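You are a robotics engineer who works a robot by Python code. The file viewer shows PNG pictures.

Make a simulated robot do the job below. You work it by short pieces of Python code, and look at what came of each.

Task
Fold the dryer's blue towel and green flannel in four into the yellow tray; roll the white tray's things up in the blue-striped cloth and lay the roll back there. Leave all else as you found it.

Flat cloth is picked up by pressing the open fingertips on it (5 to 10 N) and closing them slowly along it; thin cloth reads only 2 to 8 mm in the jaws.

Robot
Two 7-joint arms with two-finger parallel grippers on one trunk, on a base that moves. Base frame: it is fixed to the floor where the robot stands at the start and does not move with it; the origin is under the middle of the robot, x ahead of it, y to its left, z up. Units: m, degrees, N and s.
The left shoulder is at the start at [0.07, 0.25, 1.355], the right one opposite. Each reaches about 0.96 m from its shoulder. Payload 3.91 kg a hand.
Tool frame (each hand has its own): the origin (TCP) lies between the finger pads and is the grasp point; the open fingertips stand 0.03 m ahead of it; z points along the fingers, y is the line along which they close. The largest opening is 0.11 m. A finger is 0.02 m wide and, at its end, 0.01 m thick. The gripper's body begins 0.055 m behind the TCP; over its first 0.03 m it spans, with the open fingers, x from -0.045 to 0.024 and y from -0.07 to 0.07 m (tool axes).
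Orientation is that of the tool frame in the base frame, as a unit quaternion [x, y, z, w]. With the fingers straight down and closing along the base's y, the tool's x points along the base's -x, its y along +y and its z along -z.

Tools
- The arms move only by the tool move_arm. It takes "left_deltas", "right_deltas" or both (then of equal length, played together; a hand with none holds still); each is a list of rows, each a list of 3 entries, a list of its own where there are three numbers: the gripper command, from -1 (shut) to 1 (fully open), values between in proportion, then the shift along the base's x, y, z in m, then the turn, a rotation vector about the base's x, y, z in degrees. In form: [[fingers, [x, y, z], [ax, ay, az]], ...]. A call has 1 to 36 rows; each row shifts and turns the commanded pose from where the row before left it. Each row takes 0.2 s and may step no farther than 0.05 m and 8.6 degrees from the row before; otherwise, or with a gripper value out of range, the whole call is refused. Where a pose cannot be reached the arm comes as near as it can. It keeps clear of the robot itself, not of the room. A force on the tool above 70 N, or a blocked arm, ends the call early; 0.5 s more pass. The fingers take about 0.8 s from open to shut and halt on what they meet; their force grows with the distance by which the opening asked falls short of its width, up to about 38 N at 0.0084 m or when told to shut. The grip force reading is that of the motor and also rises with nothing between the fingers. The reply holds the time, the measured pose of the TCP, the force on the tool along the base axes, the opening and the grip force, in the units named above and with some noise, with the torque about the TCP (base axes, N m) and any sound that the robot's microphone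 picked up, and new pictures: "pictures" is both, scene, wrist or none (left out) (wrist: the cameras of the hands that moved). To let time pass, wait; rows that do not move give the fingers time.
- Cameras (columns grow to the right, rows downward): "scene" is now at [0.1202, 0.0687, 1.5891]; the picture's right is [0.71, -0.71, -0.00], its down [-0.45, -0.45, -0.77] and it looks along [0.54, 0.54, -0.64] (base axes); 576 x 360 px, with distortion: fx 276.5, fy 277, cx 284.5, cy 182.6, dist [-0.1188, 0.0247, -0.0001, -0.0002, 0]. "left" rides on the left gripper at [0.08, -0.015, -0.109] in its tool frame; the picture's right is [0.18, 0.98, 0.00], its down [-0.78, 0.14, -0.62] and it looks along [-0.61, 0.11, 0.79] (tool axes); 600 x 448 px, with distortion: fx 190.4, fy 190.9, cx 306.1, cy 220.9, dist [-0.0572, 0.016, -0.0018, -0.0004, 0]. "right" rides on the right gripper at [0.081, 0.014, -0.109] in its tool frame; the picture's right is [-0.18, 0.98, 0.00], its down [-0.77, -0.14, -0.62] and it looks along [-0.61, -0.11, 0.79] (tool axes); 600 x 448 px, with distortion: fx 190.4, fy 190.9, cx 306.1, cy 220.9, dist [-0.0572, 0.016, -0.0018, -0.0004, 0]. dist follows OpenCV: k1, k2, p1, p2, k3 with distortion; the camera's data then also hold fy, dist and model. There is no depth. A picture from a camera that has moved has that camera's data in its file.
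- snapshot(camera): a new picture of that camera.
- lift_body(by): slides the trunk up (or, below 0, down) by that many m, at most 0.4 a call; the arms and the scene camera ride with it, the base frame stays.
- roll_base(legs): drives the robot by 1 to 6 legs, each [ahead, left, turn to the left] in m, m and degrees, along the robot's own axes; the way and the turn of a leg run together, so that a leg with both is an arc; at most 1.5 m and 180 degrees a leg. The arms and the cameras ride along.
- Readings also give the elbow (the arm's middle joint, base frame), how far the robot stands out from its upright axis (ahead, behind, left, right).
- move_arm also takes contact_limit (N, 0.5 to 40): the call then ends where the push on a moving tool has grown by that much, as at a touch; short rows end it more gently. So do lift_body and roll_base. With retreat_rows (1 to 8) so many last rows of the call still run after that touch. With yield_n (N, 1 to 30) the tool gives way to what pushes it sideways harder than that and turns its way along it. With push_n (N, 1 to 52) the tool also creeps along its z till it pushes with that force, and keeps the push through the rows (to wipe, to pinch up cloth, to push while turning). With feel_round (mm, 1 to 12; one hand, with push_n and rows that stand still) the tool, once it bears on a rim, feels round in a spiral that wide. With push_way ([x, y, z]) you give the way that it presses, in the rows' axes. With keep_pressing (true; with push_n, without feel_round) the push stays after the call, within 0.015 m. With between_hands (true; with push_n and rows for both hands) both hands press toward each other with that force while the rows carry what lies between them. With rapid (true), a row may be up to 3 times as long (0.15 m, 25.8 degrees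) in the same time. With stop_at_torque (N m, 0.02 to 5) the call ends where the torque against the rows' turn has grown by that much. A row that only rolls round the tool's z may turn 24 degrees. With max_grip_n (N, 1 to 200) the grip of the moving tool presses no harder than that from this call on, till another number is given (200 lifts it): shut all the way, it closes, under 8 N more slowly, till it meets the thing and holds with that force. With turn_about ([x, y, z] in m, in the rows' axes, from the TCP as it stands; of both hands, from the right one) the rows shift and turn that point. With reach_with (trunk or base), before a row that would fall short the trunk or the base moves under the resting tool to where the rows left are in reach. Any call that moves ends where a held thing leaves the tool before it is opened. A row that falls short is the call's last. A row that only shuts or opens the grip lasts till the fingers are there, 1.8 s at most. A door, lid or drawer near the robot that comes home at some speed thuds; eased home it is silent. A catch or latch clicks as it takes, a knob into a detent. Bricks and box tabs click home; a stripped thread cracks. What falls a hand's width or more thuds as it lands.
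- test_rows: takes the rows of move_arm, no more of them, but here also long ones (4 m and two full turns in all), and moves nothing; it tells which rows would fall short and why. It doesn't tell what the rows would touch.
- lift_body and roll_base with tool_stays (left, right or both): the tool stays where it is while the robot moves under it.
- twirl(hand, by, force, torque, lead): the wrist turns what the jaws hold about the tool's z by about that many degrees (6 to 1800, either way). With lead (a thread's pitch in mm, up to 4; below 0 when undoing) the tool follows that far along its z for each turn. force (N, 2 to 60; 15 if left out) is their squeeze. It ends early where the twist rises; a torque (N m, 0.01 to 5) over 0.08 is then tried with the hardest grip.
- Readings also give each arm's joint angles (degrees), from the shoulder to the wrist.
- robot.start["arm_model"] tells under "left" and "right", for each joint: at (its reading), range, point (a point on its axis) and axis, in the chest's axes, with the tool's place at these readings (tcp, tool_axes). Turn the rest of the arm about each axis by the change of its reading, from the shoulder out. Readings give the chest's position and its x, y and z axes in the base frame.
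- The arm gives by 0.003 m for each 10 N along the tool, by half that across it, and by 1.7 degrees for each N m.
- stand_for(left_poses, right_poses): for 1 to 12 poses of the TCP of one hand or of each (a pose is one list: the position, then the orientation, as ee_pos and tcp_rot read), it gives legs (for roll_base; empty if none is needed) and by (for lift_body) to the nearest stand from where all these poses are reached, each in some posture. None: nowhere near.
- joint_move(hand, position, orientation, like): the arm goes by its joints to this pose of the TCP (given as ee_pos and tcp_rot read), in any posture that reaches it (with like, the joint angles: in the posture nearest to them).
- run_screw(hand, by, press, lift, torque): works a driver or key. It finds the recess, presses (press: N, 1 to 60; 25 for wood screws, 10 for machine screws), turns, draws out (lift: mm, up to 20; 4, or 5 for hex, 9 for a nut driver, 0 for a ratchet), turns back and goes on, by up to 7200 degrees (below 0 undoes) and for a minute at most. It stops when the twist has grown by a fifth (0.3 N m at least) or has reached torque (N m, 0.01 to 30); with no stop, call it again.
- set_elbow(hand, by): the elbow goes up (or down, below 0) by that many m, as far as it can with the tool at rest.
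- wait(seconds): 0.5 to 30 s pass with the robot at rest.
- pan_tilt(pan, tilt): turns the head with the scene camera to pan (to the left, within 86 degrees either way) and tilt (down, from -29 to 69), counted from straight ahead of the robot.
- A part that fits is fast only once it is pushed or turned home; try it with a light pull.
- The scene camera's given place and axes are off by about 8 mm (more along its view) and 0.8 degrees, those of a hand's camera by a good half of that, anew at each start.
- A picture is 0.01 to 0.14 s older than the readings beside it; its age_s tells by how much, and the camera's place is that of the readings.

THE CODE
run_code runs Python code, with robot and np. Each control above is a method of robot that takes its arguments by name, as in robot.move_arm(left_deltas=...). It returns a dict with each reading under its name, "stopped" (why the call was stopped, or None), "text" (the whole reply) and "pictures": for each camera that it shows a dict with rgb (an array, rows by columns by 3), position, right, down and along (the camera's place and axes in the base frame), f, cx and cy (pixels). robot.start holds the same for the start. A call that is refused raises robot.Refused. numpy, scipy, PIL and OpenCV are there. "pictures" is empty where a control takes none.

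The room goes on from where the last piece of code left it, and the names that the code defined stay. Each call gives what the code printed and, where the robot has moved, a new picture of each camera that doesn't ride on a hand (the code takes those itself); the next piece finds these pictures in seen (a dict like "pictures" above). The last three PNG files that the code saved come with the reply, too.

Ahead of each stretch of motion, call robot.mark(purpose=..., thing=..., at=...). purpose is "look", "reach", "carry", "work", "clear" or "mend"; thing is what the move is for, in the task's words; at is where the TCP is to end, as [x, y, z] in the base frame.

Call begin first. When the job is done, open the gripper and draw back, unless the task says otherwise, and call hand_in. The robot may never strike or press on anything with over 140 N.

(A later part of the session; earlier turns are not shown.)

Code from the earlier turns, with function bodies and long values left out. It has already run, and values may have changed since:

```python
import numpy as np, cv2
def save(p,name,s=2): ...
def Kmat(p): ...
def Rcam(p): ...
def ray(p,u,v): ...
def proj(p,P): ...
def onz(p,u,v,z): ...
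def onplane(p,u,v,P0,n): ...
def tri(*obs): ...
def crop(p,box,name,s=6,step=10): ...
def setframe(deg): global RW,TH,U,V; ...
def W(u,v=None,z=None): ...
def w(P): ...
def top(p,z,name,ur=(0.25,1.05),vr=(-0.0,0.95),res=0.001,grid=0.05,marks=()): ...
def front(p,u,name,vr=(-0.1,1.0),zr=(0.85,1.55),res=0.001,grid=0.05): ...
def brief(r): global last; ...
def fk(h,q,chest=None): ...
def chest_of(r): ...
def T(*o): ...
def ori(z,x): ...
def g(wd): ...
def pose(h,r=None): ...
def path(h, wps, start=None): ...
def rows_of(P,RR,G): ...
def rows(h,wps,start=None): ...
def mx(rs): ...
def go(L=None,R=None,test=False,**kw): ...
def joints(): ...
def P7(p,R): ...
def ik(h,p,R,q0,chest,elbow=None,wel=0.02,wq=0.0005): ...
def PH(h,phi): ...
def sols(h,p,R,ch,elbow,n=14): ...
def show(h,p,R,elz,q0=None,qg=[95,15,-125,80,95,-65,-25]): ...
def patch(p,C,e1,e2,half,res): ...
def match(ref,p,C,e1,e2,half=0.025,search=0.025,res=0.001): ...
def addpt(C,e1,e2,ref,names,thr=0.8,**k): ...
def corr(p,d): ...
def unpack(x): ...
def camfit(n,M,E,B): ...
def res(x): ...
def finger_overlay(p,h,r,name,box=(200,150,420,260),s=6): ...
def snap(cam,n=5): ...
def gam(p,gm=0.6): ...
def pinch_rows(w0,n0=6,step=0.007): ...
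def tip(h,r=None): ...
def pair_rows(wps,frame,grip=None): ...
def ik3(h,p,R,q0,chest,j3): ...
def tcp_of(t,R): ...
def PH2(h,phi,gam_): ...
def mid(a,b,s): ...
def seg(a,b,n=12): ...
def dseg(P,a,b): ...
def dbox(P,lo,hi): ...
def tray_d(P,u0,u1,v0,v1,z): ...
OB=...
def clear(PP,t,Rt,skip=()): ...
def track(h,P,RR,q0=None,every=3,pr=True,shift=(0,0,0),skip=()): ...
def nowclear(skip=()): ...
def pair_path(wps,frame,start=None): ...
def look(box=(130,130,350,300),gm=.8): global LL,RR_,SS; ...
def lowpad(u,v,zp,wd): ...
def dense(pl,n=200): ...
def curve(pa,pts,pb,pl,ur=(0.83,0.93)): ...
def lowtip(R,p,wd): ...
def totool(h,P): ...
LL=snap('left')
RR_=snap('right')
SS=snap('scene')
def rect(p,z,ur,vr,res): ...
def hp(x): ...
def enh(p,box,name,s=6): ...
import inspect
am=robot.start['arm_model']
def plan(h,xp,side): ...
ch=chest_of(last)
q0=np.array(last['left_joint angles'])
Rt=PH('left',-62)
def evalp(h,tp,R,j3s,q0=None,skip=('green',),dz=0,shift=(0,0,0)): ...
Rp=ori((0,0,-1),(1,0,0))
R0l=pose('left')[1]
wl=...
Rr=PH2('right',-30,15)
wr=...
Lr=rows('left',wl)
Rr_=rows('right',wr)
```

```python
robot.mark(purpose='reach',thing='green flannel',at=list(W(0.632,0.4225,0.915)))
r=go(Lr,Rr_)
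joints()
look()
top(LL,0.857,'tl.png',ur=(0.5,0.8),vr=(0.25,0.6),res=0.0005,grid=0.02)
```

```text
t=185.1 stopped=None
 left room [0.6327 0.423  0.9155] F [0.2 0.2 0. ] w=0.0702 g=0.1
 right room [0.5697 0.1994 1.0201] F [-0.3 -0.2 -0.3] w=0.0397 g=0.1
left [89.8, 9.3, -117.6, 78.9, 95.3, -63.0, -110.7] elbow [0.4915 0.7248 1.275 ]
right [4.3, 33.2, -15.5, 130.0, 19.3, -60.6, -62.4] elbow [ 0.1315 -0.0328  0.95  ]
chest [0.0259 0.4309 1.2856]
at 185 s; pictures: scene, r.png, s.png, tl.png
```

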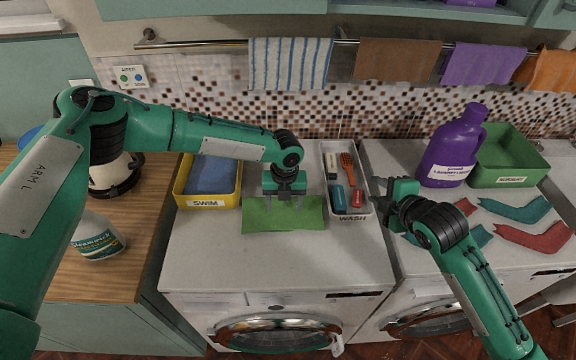

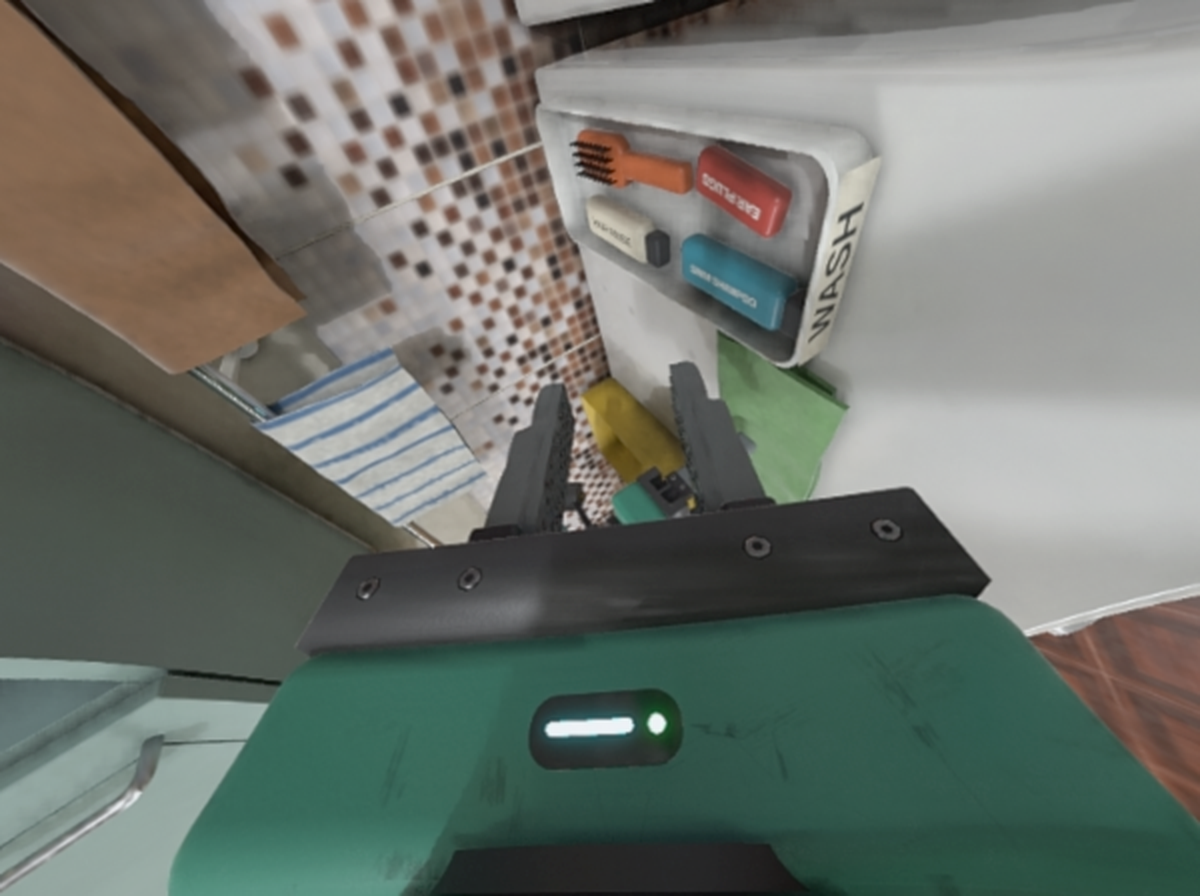

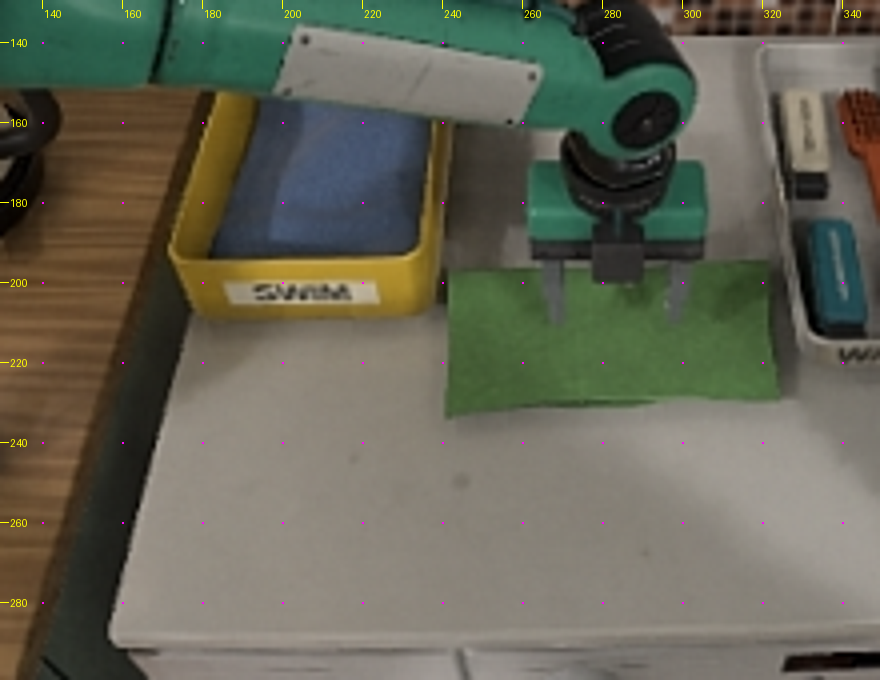

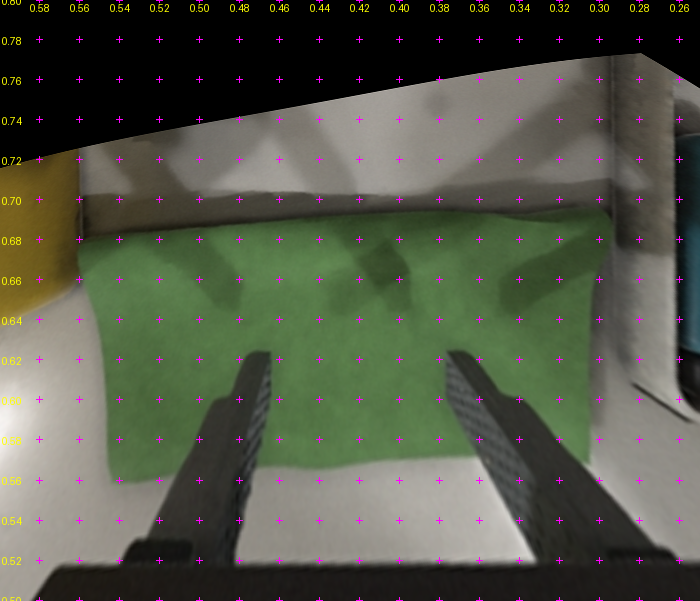

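```python
robot.mark(purpose='reach',thing='green flannel',at=list(W(0.630,0.425,0.885)))
Lr=rows('left',[((0.630,0.425,0.898),Rp,g(0.07),3),((0.630,0.425,0.880),Rp,g(0.07),5)])
r=go(Lr,None,contact_limit=3)
robot.mark(purpose='work',thing='green flannel',at=list(W(0.630,0.425,0.885)))
pr=pinch_rows(0.07)
r=go(pr,None,push_n=7)
look()
save(gam(LL,0.8),'l.png')
```

```text
t=187.1 stopped=stopped in row 7 (left hand): the force on the tool changed by as much as was asked; the commanded pose now lies on the row's line, as far along as the tool got
 left room [0.6306 0.4246 0.8904] F [0.4 0.5 2.2] w=0.0702 g=0.0
 right room [0.5696 0.1994 1.0202] F [-0.3 -0.2 -0.3] w=0.0397 g=0.1
t=191.2 stopped=None
 left room [0.6307 0.425  0.8898] F [1.2 0.9 6.7] w=0.0089 g=37.8
 right room [0.5695 0.1996 1.0204] F [-0.1 -0.3 -0.3] w=0.0397 g=0.1
at 191 s; pictures: scene, r.png, s.png, l.png
```

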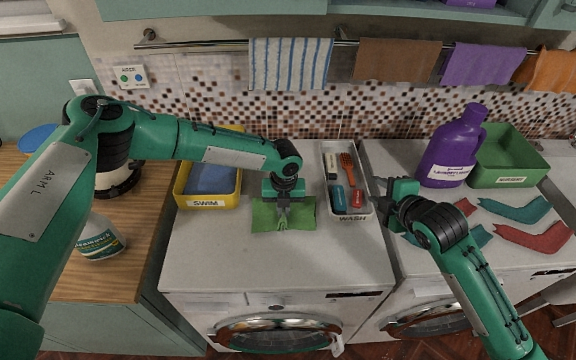

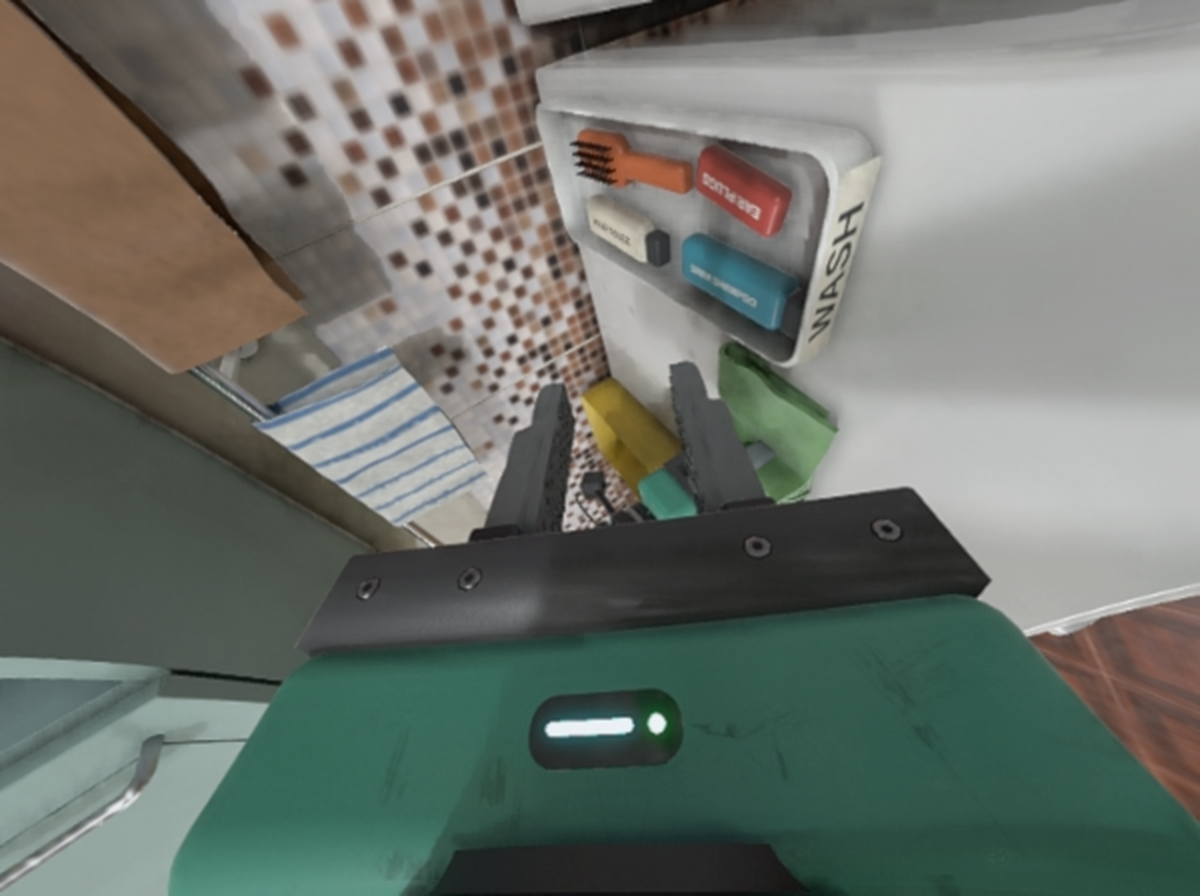

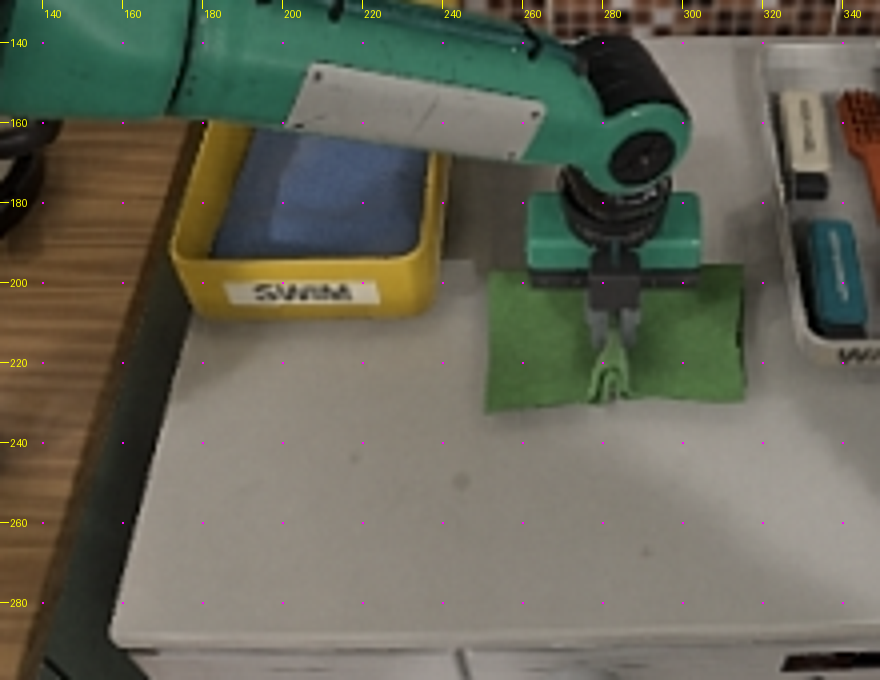

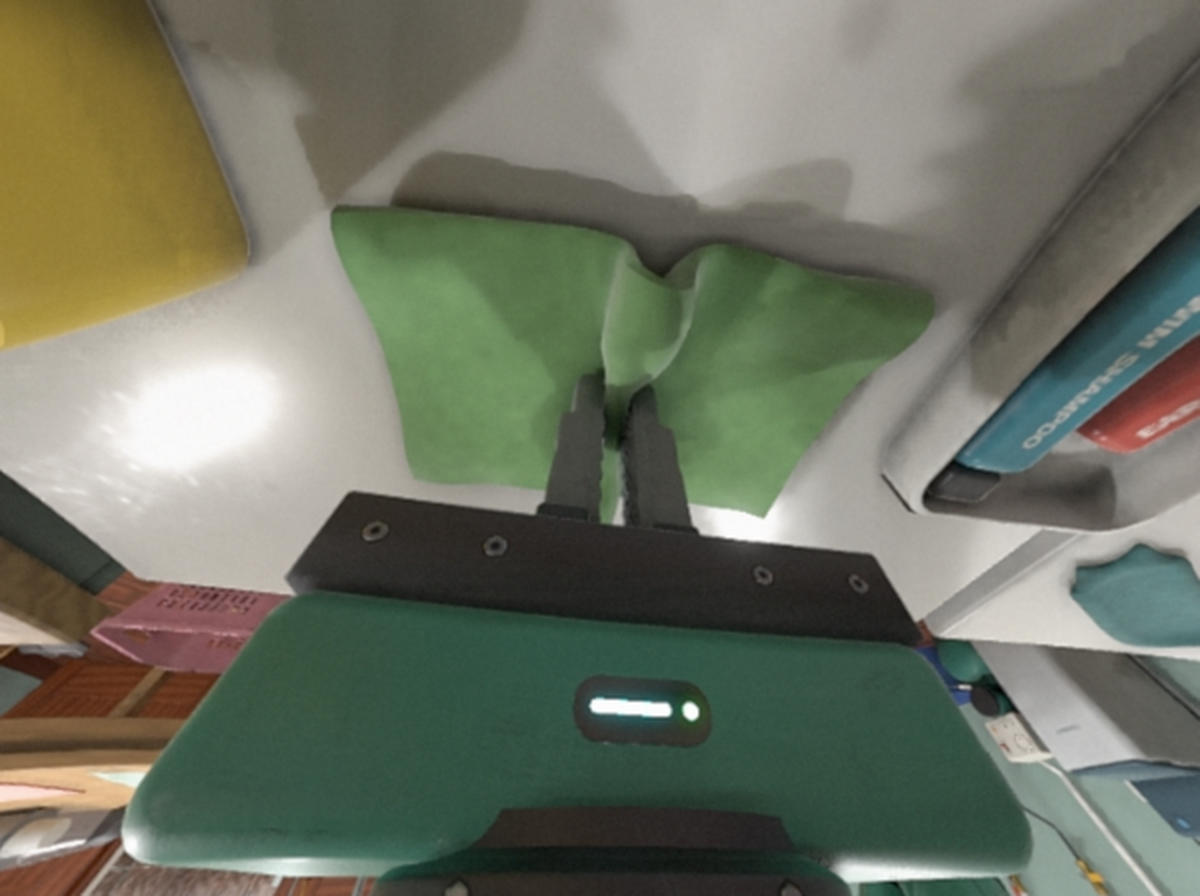

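```python
Rt=PH('left',-65)
Rv=PH('left',-90)
Rm=mid(Rp,Rv,0.35)
wl=[((0.631,0.425,0.93),Rp,-1,4),((0.635,0.428,1.0),Rp,-1,5),((0.66,0.455,1.045),Rm,-1,6)]
track('left',*path('left',wl)[:2],skip=('green',))
robot.mark(purpose='carry',thing='green flannel',at=list(W(0.66,0.455,1.045)))
r=go(rows('left',wl),None)
joints()
look((130,90,350,260))
```

```text
left 3 [  90   10 -118   79   96  -63 -112] 0.000 el [0.49 0.72 1.28] [(0.084, 'body', 'yellow'), (0.11, 'upper', 'spray')]
left 6 [  93   11 -116   81   98  -65 -111] 0.000 el [0.49 0.73 1.3 ] [(0.112, 'body', 'yellow'), (0.117, 'fore', 'cabinet')]
left 9 [  97   12 -115   83  100  -68 -112] 0.000 el [0.49 0.74 1.33] [(0.097, 'fore', 'cabinet'), (0.112, 'cam', 'striped')]
left 12 [  99   13 -114   83  103  -69  -98] 0.000 el [0.48 0.75 1.34] [(0.078, 'fore', 'cabinet'), (0.098, 'neck', 'cabinet')]
left 15 [ 101   14 -115   81  105  -70  -86] 0.000 el [0.48 0.76 1.35] [(0.059, 'fore', 'cabinet'), (0.077, 'neck', 'cabinet')]
  worst (0.059, 'fore', 'cabinet')
t=195.4 stopped=None
 left room [0.6582 0.4545 1.0411] F [ 0.1  0.3 -0.4] w=0.0084 g=37.4
 right room [0.5696 0.1996 1.0202] F [-0.5 -0.5 -0.1] w=0.0397 g=0.2
left [101.2, 14.5, -114.7, 82.4, 104.2, -70.1, -85.0] elbow [0.4799 0.7606 1.3539]
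right [4.3, 33.2, -15.5, 130.1, 19.3, -60.6, -62.4] elbow [ 0.1316 -0.0329  0.9501]
chest [0.0258 0.431  1.2855]
at 196 s; pictures: scene, l.png, r.png, s.png
```

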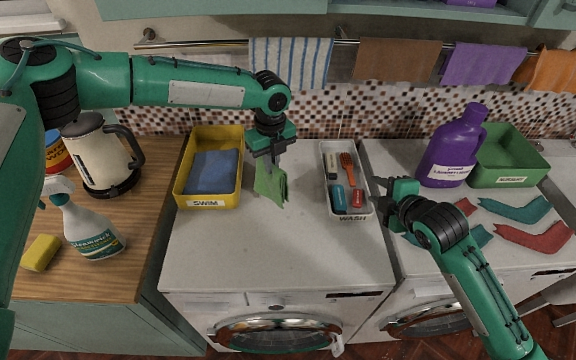

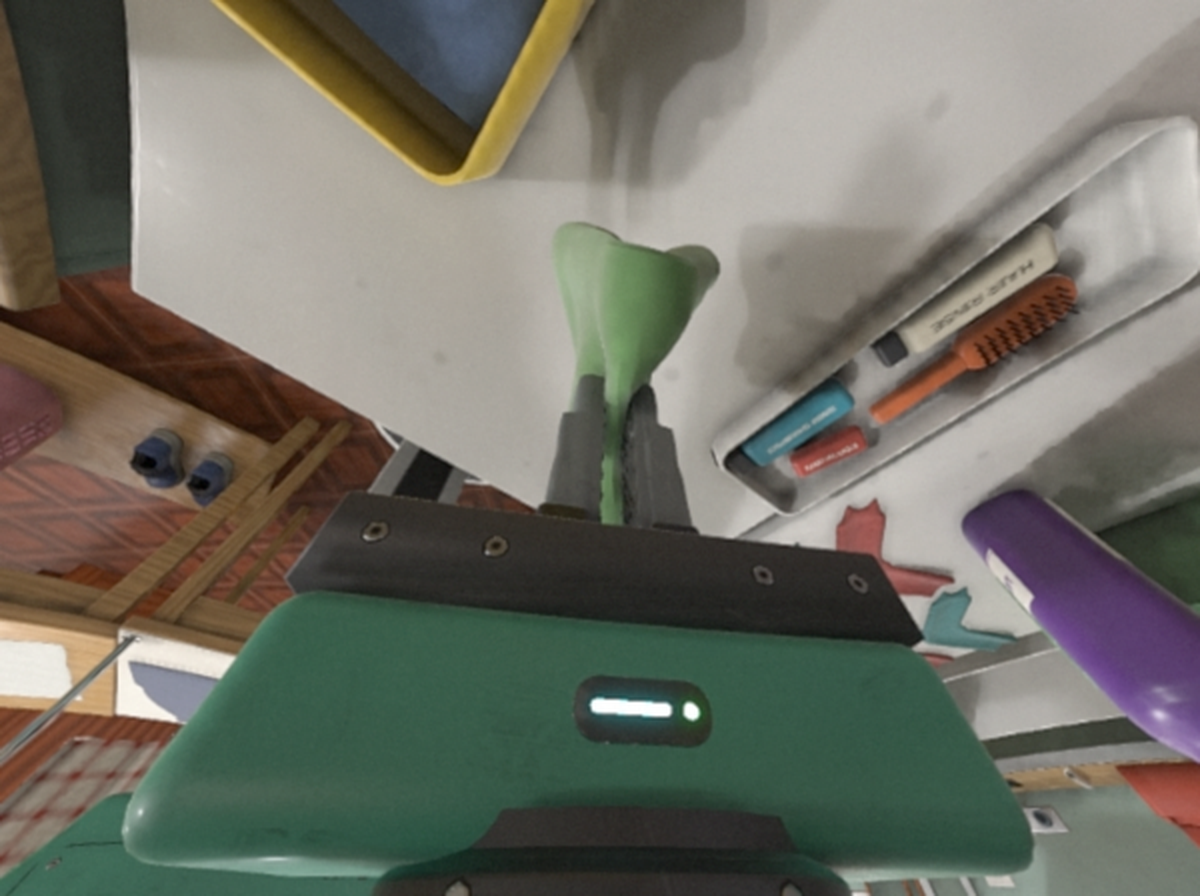

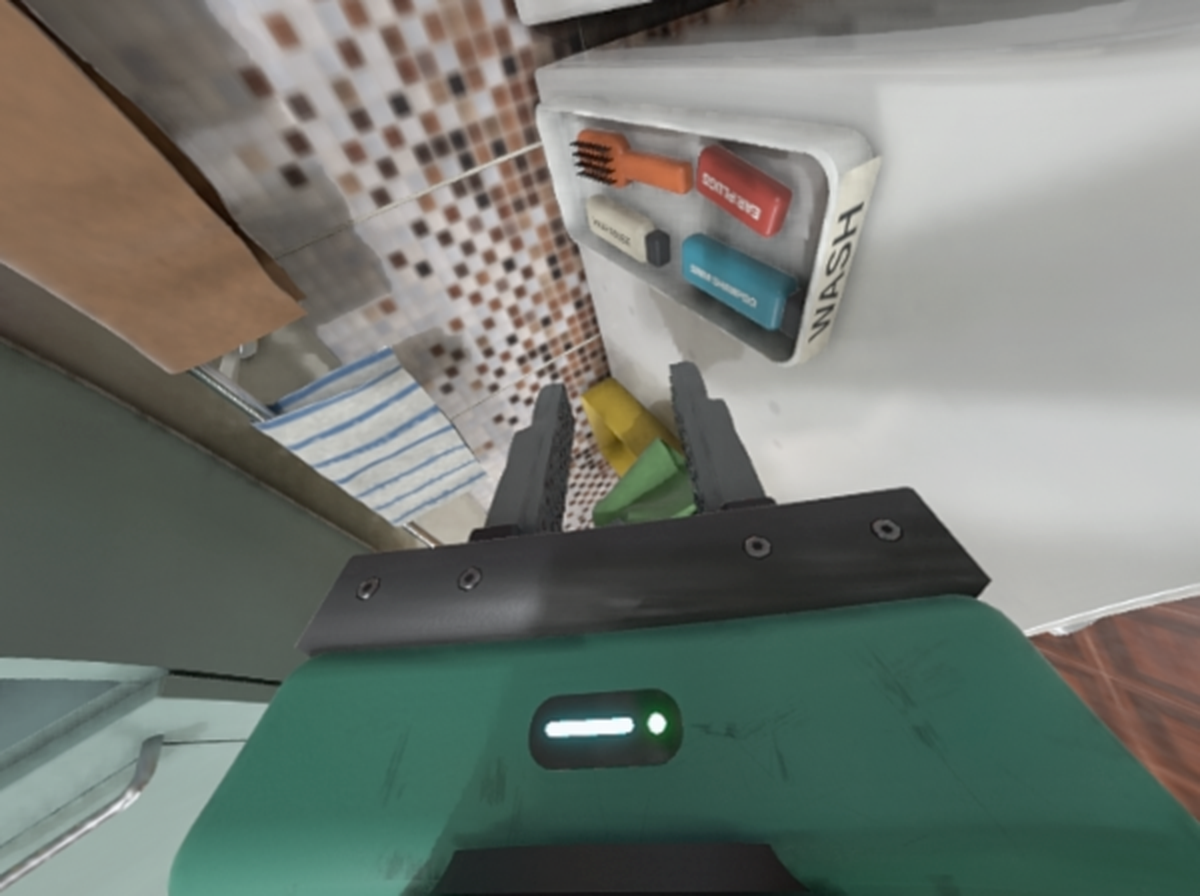

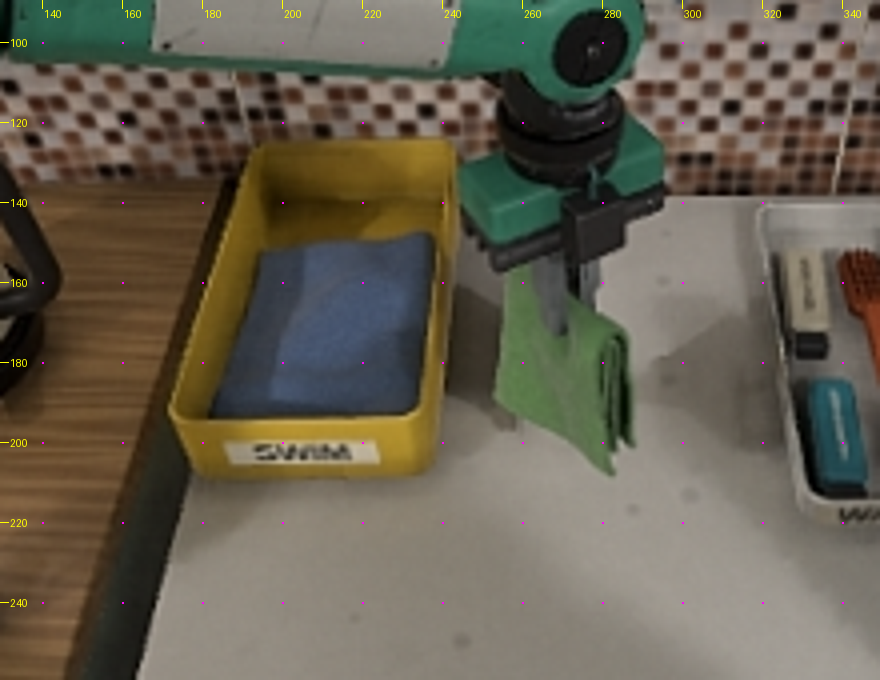

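```python
R1=mid(Rp,PH('left',-66),0.75); R2=PH('left',-64)
wl=[(tcp_of((0.745,0.56,1.025),R1),R1,-1,7),(tcp_of((0.825,0.64,1.01),R2),R2,-1,7),(tcp_of((0.845,0.648,0.982),R2),R2,-1,4)]
R3=PH('left',-60)
wl2=[(tcp_of((0.835,0.648,0.958),R2),R2,-1,3),(tcp_of((0.80,0.648,0.935),R3),R3,-1,4),(tcp_of((0.772,0.648,0.90),R3),R3,-1,5)]
track('left',*path('left',wl+wl2)[:2],skip=('green',),every=2)
go(rows('left',wl+wl2),None,test=True)
```

```text
left 2 [ 102   19 -116   84  101  -65  -77] 0.000 el [0.47 0.79 1.36] [(0.057, 'fore', 'cabinet'), (0.075, 'neck', 'cabinet')]
left 4 [ 103   23 -117   85   97  -61  -68] 0.000 el [0.46 0.81 1.36] [(0.054, 'fore', 'cabinet'), (0.073, 'neck', 'cabinet')]
left 6 [ 104   26 -119   86   93  -57  -58] 0.000 el [0.46 0.83 1.36] [(0.055, 'fore', 'cabinet'), (0.075, 'neck', 'cabinet')]
left 8 [ 104   27 -120   84   89  -54  -51] 0.000 el [0.45 0.84 1.36] [(0.054, 'fore', 'cabinet'), (0.078, 'neck', 'cabinet')]
left 10 [ 103   28 -120   81   88  -53  -48] 0.000 el [0.45 0.85 1.36] [(0.053, 'fore', 'cabinet'), (0.062, 'body', 'striped')]
left 12 [ 102   29 -121   77   87  -51  -44] 0.000 el [0.45 0.85 1.35] [(0.053, 'body', 'striped'), (0.054, 'fore', 'cabinet')]
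left 14 [ 100   28 -121   74   86  -50  -38] 0.000 el [0.45 0.85 1.34] [(0.057, 'fore', 'cabinet'), (0.062, 'body', 'striped')]
left 16 [  98   27 -121   70   87  -49  -41] 0.000 el [0.46 0.84 1.33] [(0.064, 'fore', 'cabinet'), (0.066, 'body', 'striped')]
left 18 [  97   26 -121   67   87  -48  -42] 0.000 el [0.46 0.84 1.32] [(0.068, 'body', 'striped'), (0.073, 'fore', 'cabinet')]
left 20 [  96   26 -121   68   85  -46  -41] 0.000 el [0.46 0.84 1.31] [(0.069, 'body', 'striped'), (0.074, 'cam', 'kettle')]
left 22 [  95   27 -123   71   82  -44  -36] 0.000 el [0.46 0.84 1.31] [(0.072, 'fore', 'spray'), (0.074, 'cam', 'kettle')]
left 24 [  96   29 -125   77   74  -42  -28] 0.000 el [0.45 0.86 1.31] [(0.063, 'fore', 'spray'), (0.07, 'body', 'yellow')]
left 26 [  95   30 -125   81   69  -42  -22] 0.000 el [0.45 0.86 1.31] [(0.053, 'fore', 'spray'), (0.055, 'body', 'yellow')]
left 28 [  95   31 -126   83   65  -41  -19] 0.000 el [0.45 0.87 1.3 ] [(0.037, 'body', 'yellow'), (0.045, 'fore', 'spray')]
left 30 [  93   31 -126   84   63  -41  -17] 0.000 el [0.45 0.87 1.3 ] [(0.019, 'body', 'yellow'), (0.036, 'fore', 'spray')]
  worst (0.019, 'body', 'yellow')
[(np.float64(0.0208), np.float64(5.74), 30)]
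every row is in reach
at 196 s; pictures: scene
```

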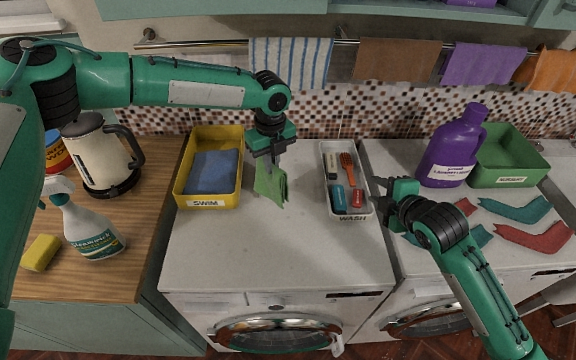

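```python
robot.mark(purpose='carry',thing='green flannel',at=list(W(*wl[-1][0])))
r=go(rows('left',wl),None)
joints(); nowclear(('green',)); print(tip('left'))
look((150,90,300,220))
```

```text
t=200.4 stopped=None
 left room [0.8325 0.6482 1.0091] F [ 0.4 -0.1 -0.2] w=0.0081 g=36.8
 right room [0.5695 0.2    1.0204] F [-0.4  0.  -0.1] w=0.0397 g=0.1
left [97.2, 26.5, -121.2, 68.5, 85.9, -47.2, -41.0] elbow [0.4593 0.8406 1.3221]
right [4.2, 33.1, -15.5, 130.0, 19.3, -60.5, -62.4] elbow [ 0.1306 -0.0329  0.951 ]
chest [0.0262 0.4318 1.286 ]
left [(0.068, 'body', 'striped'), (0.071, 'fore', 'cabinet'), (0.077, 'cam', 'kettle')]
right [(0.134, 'body', 'dryer'), (0.156, 'body', 'white'), (0.172, 'fore', 'dryer')]
[0.8458 0.6481 0.9822]
at 201 s; pictures: scene, l.png, r.png, s.png
```

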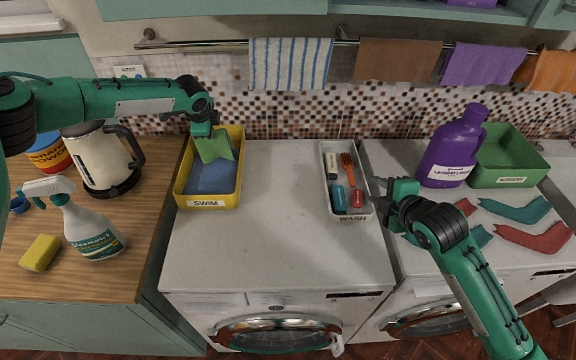

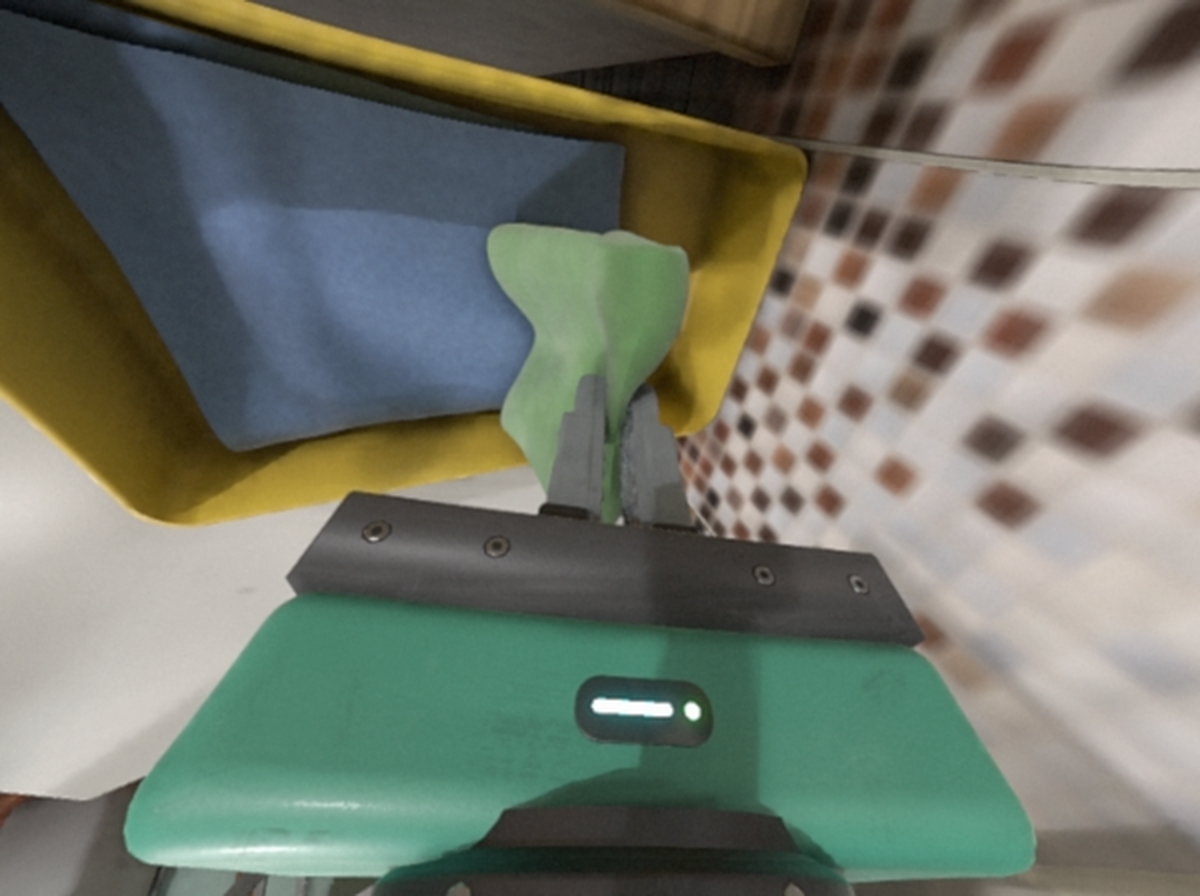

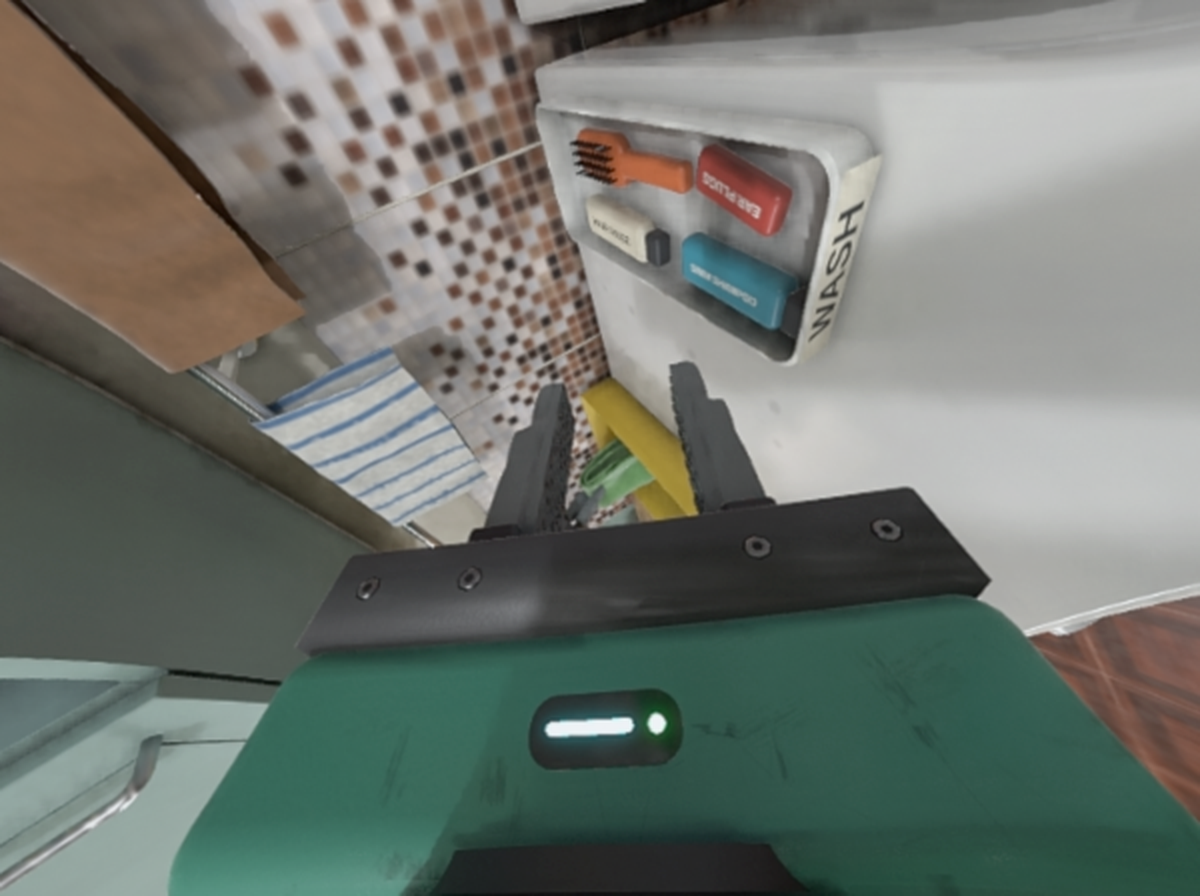

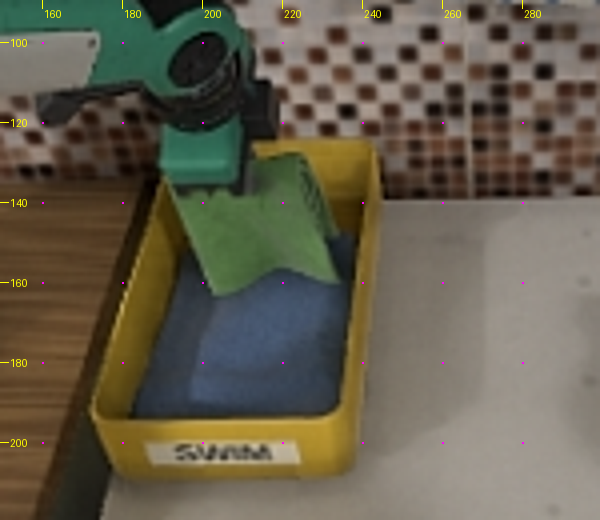

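```python
print(T((LL,245,121),(SS,203.5,163)))
print(T((LL,251.5,206),(SS,233.3,160)))
print(T((LL,267,168),(SS,219,156.3)))
print('towel corners',T((LL,312,73),(SS,194.3,152.3)), T((LL,119,225),(SS,233,192.5)))
crop(RR_,(270,200,350,280),'r.png',10,10)
top(LL,0.88,'tl.png',ur=(0.64,0.98),vr=(0.53,0.78),res=0.0005,grid=0.02)
```

```text
(array([0.8151, 0.6821, 0.8874]), [0.0001, 0.0001])
(array([0.8205, 0.5833, 0.8947]), [0.0001, 0.0001])
(array([0.8391, 0.6337, 0.8939]), [0.0007, 0.0007])
towel corners (array([0.8902, 0.7326, 0.8687]), [0.0009, 0.0009]) (array([0.6837, 0.5719, 0.8894]), [0.0032, 0.0032])
at 201 s; pictures: r.png, tl.png
```

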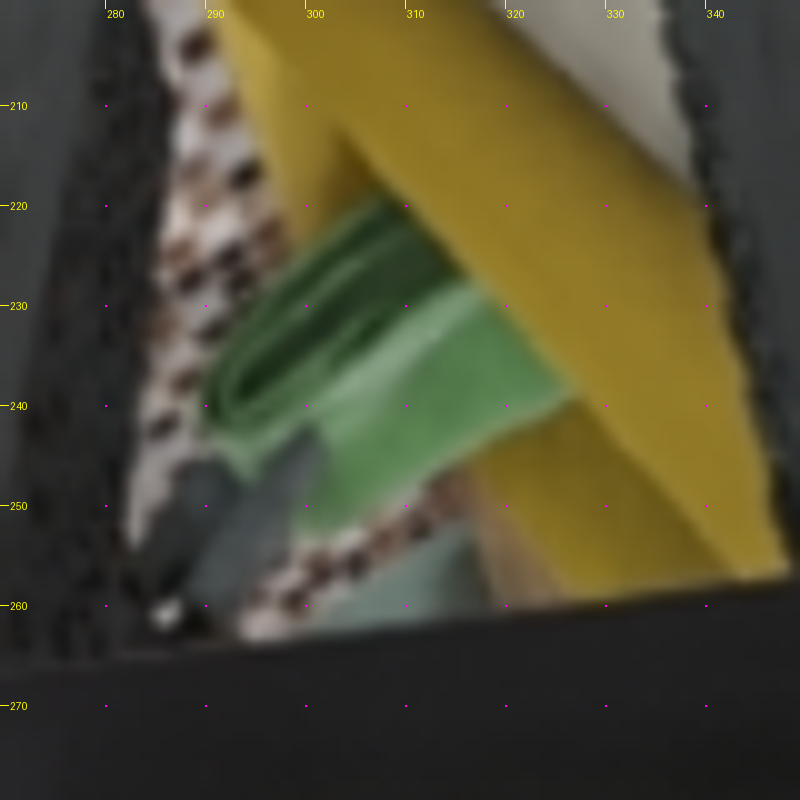

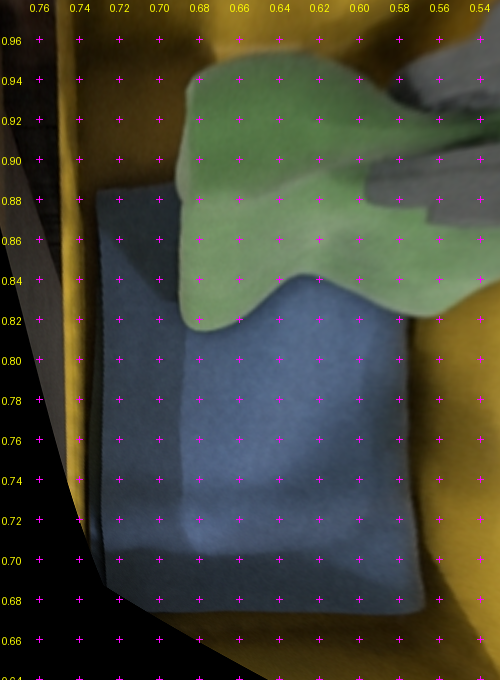

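```python
R2=PH('left',-62); R3=PH('left',-62)
wa=[(tcp_of((0.878,0.657,0.986),R2),R2,-1,4),(tcp_of((0.885,0.658,0.969),R2),R2,-1,3),(tcp_of((0.85,0.658,0.966),R2),R2,-1,4),(tcp_of((0.815,0.658,0.958),R3),R3,-1,4)]
wb=[(tcp_of((0.785,0.656,0.938),R3),R3,-1,4),(tcp_of((0.762,0.655,0.903),R3),R3,-1,5)]
track('left',*path('left',wa+wb)[:2],skip=('green',),every=3)
robot.mark(purpose='work',thing='green flannel',at=list(W(*wb[-1][0])))
r=go(rows('left',wa),None)
joints(); nowclear(('green',)); print(tip('left'))
look((150,90,300,220))
```

```text
left 3 [  95   24 -119   61   89  -47  -47] 0.000 el [0.47 0.82 1.31] [(0.069, 'fore', 'cabinet'), (0.072, 'fore', 'rail')]
left 6 [  93   23 -119   57   89  -46  -49] 0.000 el [0.47 0.82 1.3 ] [(0.071, 'fore', 'rail'), (0.073, 'cam', 'kettle')]
left 9 [  94   24 -120   60   87  -45  -46] 0.000 el [0.47 0.82 1.3 ] [(0.069, 'cam', 'kettle'), (0.076, 'fore', 'spray')]
left 12 [  96   28 -122   69   83  -44  -39] 0.000 el [0.46 0.85 1.31] [(0.064, 'cam', 'kettle'), (0.075, 'fore', 'spray')]
left 15 [  97   30 -124   76   78  -44  -33] 0.000 el [0.45 0.86 1.32] [(0.064, 'cam', 'kettle'), (0.07, 'fore', 'spray')]
left 18 [  97   31 -125   81   74  -43  -27] 0.000 el [0.45 0.87 1.32] [(0.061, 'fore', 'spray'), (0.067, 'cam', 'kettle')]
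left 21 [  96   32 -126   84   69  -43  -22] 0.000 el [0.44 0.87 1.31] [(0.048, 'body', 'yellow'), (0.05, 'fore', 'spray')]
left 24 [  94   32 -127   85   66  -42  -19] 0.000 el [0.44 0.88 1.3 ] [(0.023, 'body', 'yellow'), (0.037, 'fore', 'spray')]
  worst (0.023, 'body', 'yellow')
t=204.0 stopped=None
 left room [0.8004 0.6575 0.9847] F [ 0.5 -0.1 -0.2] w=0.0081 g=36.9
 right room [0.5695 0.2002 1.0205] F [-0.5 -0.1 -0.3] w=0.0397 g=0.1
left [97.9, 29.9, -124.7, 77.0, 78.0, -43.5, -31.5] elbow [0.4483 0.8636 1.324 ]
right [4.3, 33.2, -15.5, 130.0, 19.3, -60.6, -62.4] elbow [ 0.1315 -0.0331  0.9511]
chest [0.0259 0.432  1.2857]
left [(0.066, 'cam', 'kettle'), (0.073, 'fore', 'spray'), (0.089, 'body', 'striped')]
right [(0.135, 'body', 'dryer'), (0.156, 'body', 'white'), (0.173, 'fore', 'dryer')]
[0.8145 0.6574 0.9582]
at 204 s; pictures: scene, l.png, r.png, s.png
```

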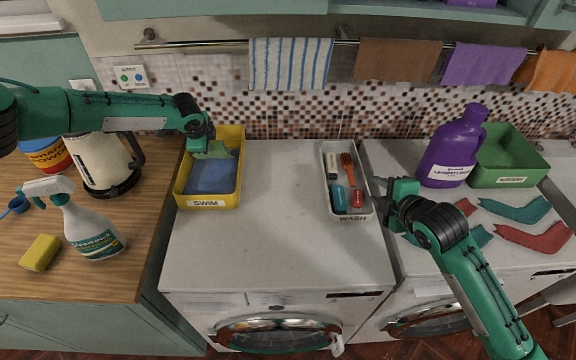

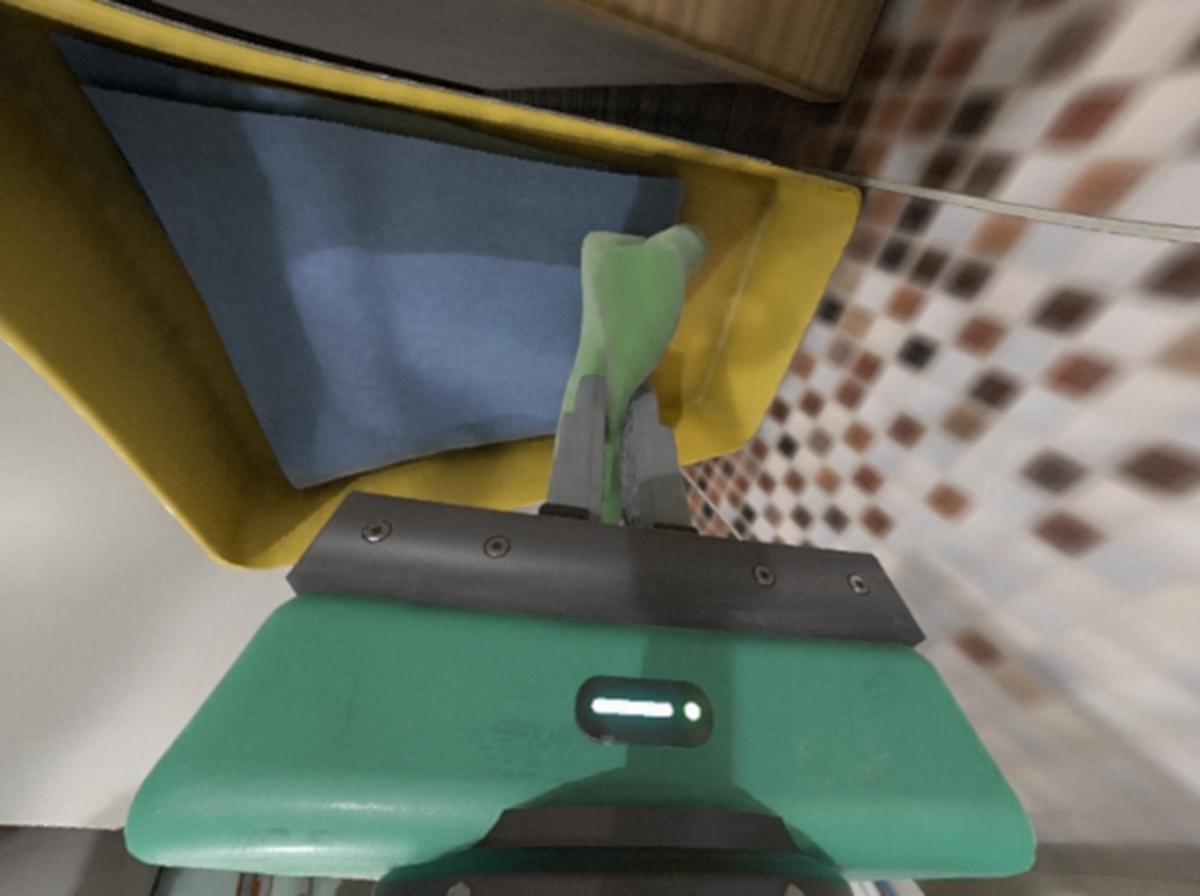

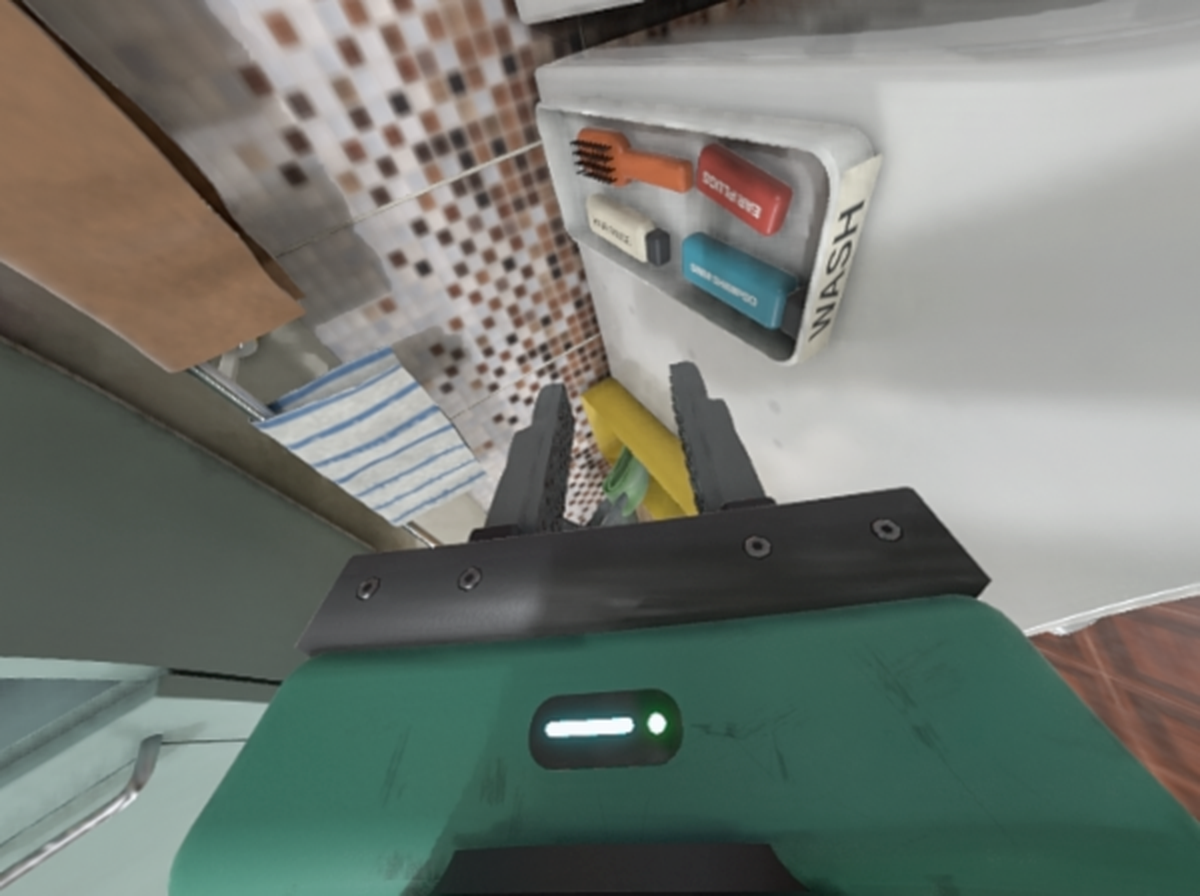

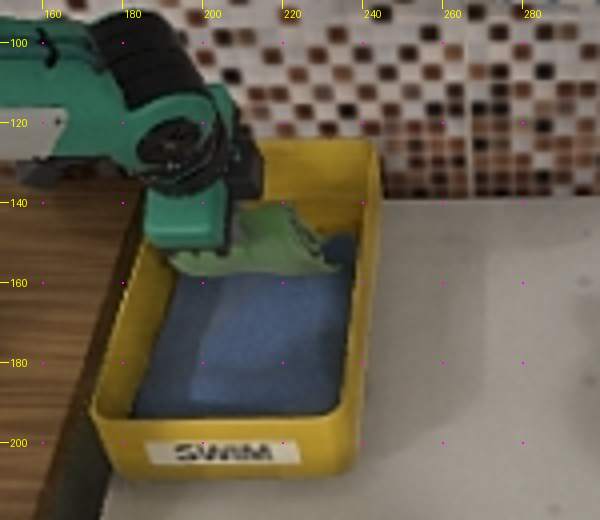

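```python
wb=[(tcp_of((0.782,0.657,0.938),R3),R3,-1,4),(tcp_of((0.757,0.657,0.905),R3),R3,-1,5)]
r=go(rows('left',wb),None,contact_limit=6)
joints(); nowclear(('green',)); print(tip('left'))
look((150,90,300,220))
```

```text
t=207.7 stopped=None
 left room [0.7436 0.6582 0.9315] F [ 0.7 -0.1  0.2] w=0.0081 g=36.5
 right room [0.5696 0.2002 1.0205] F [-0.3 -0.4 -0.3] w=0.0397 g=0.0
left [92.8, 34.6, -123.2, 86.8, 63.0, -44.2, -18.9] elbow [0.4348 0.8909 1.2929]
right [4.2, 33.1, -15.5, 129.9, 19.2, -60.4, -62.4] elbow [ 0.1306 -0.0325  0.9519]
chest [0.0258 0.4319 1.2874]
left [(0.028, 'body', 'yellow'), (0.03, 'fore', 'spray'), (0.076, 'neck', 'yellow')]
right [(0.135, 'body', 'dryer'), (0.156, 'body', 'white'), (0.173, 'fore', 'dryer')]
[0.7577 0.6581 0.905 ]
at 208 s; pictures: scene, l.png, r.png, s.png
```

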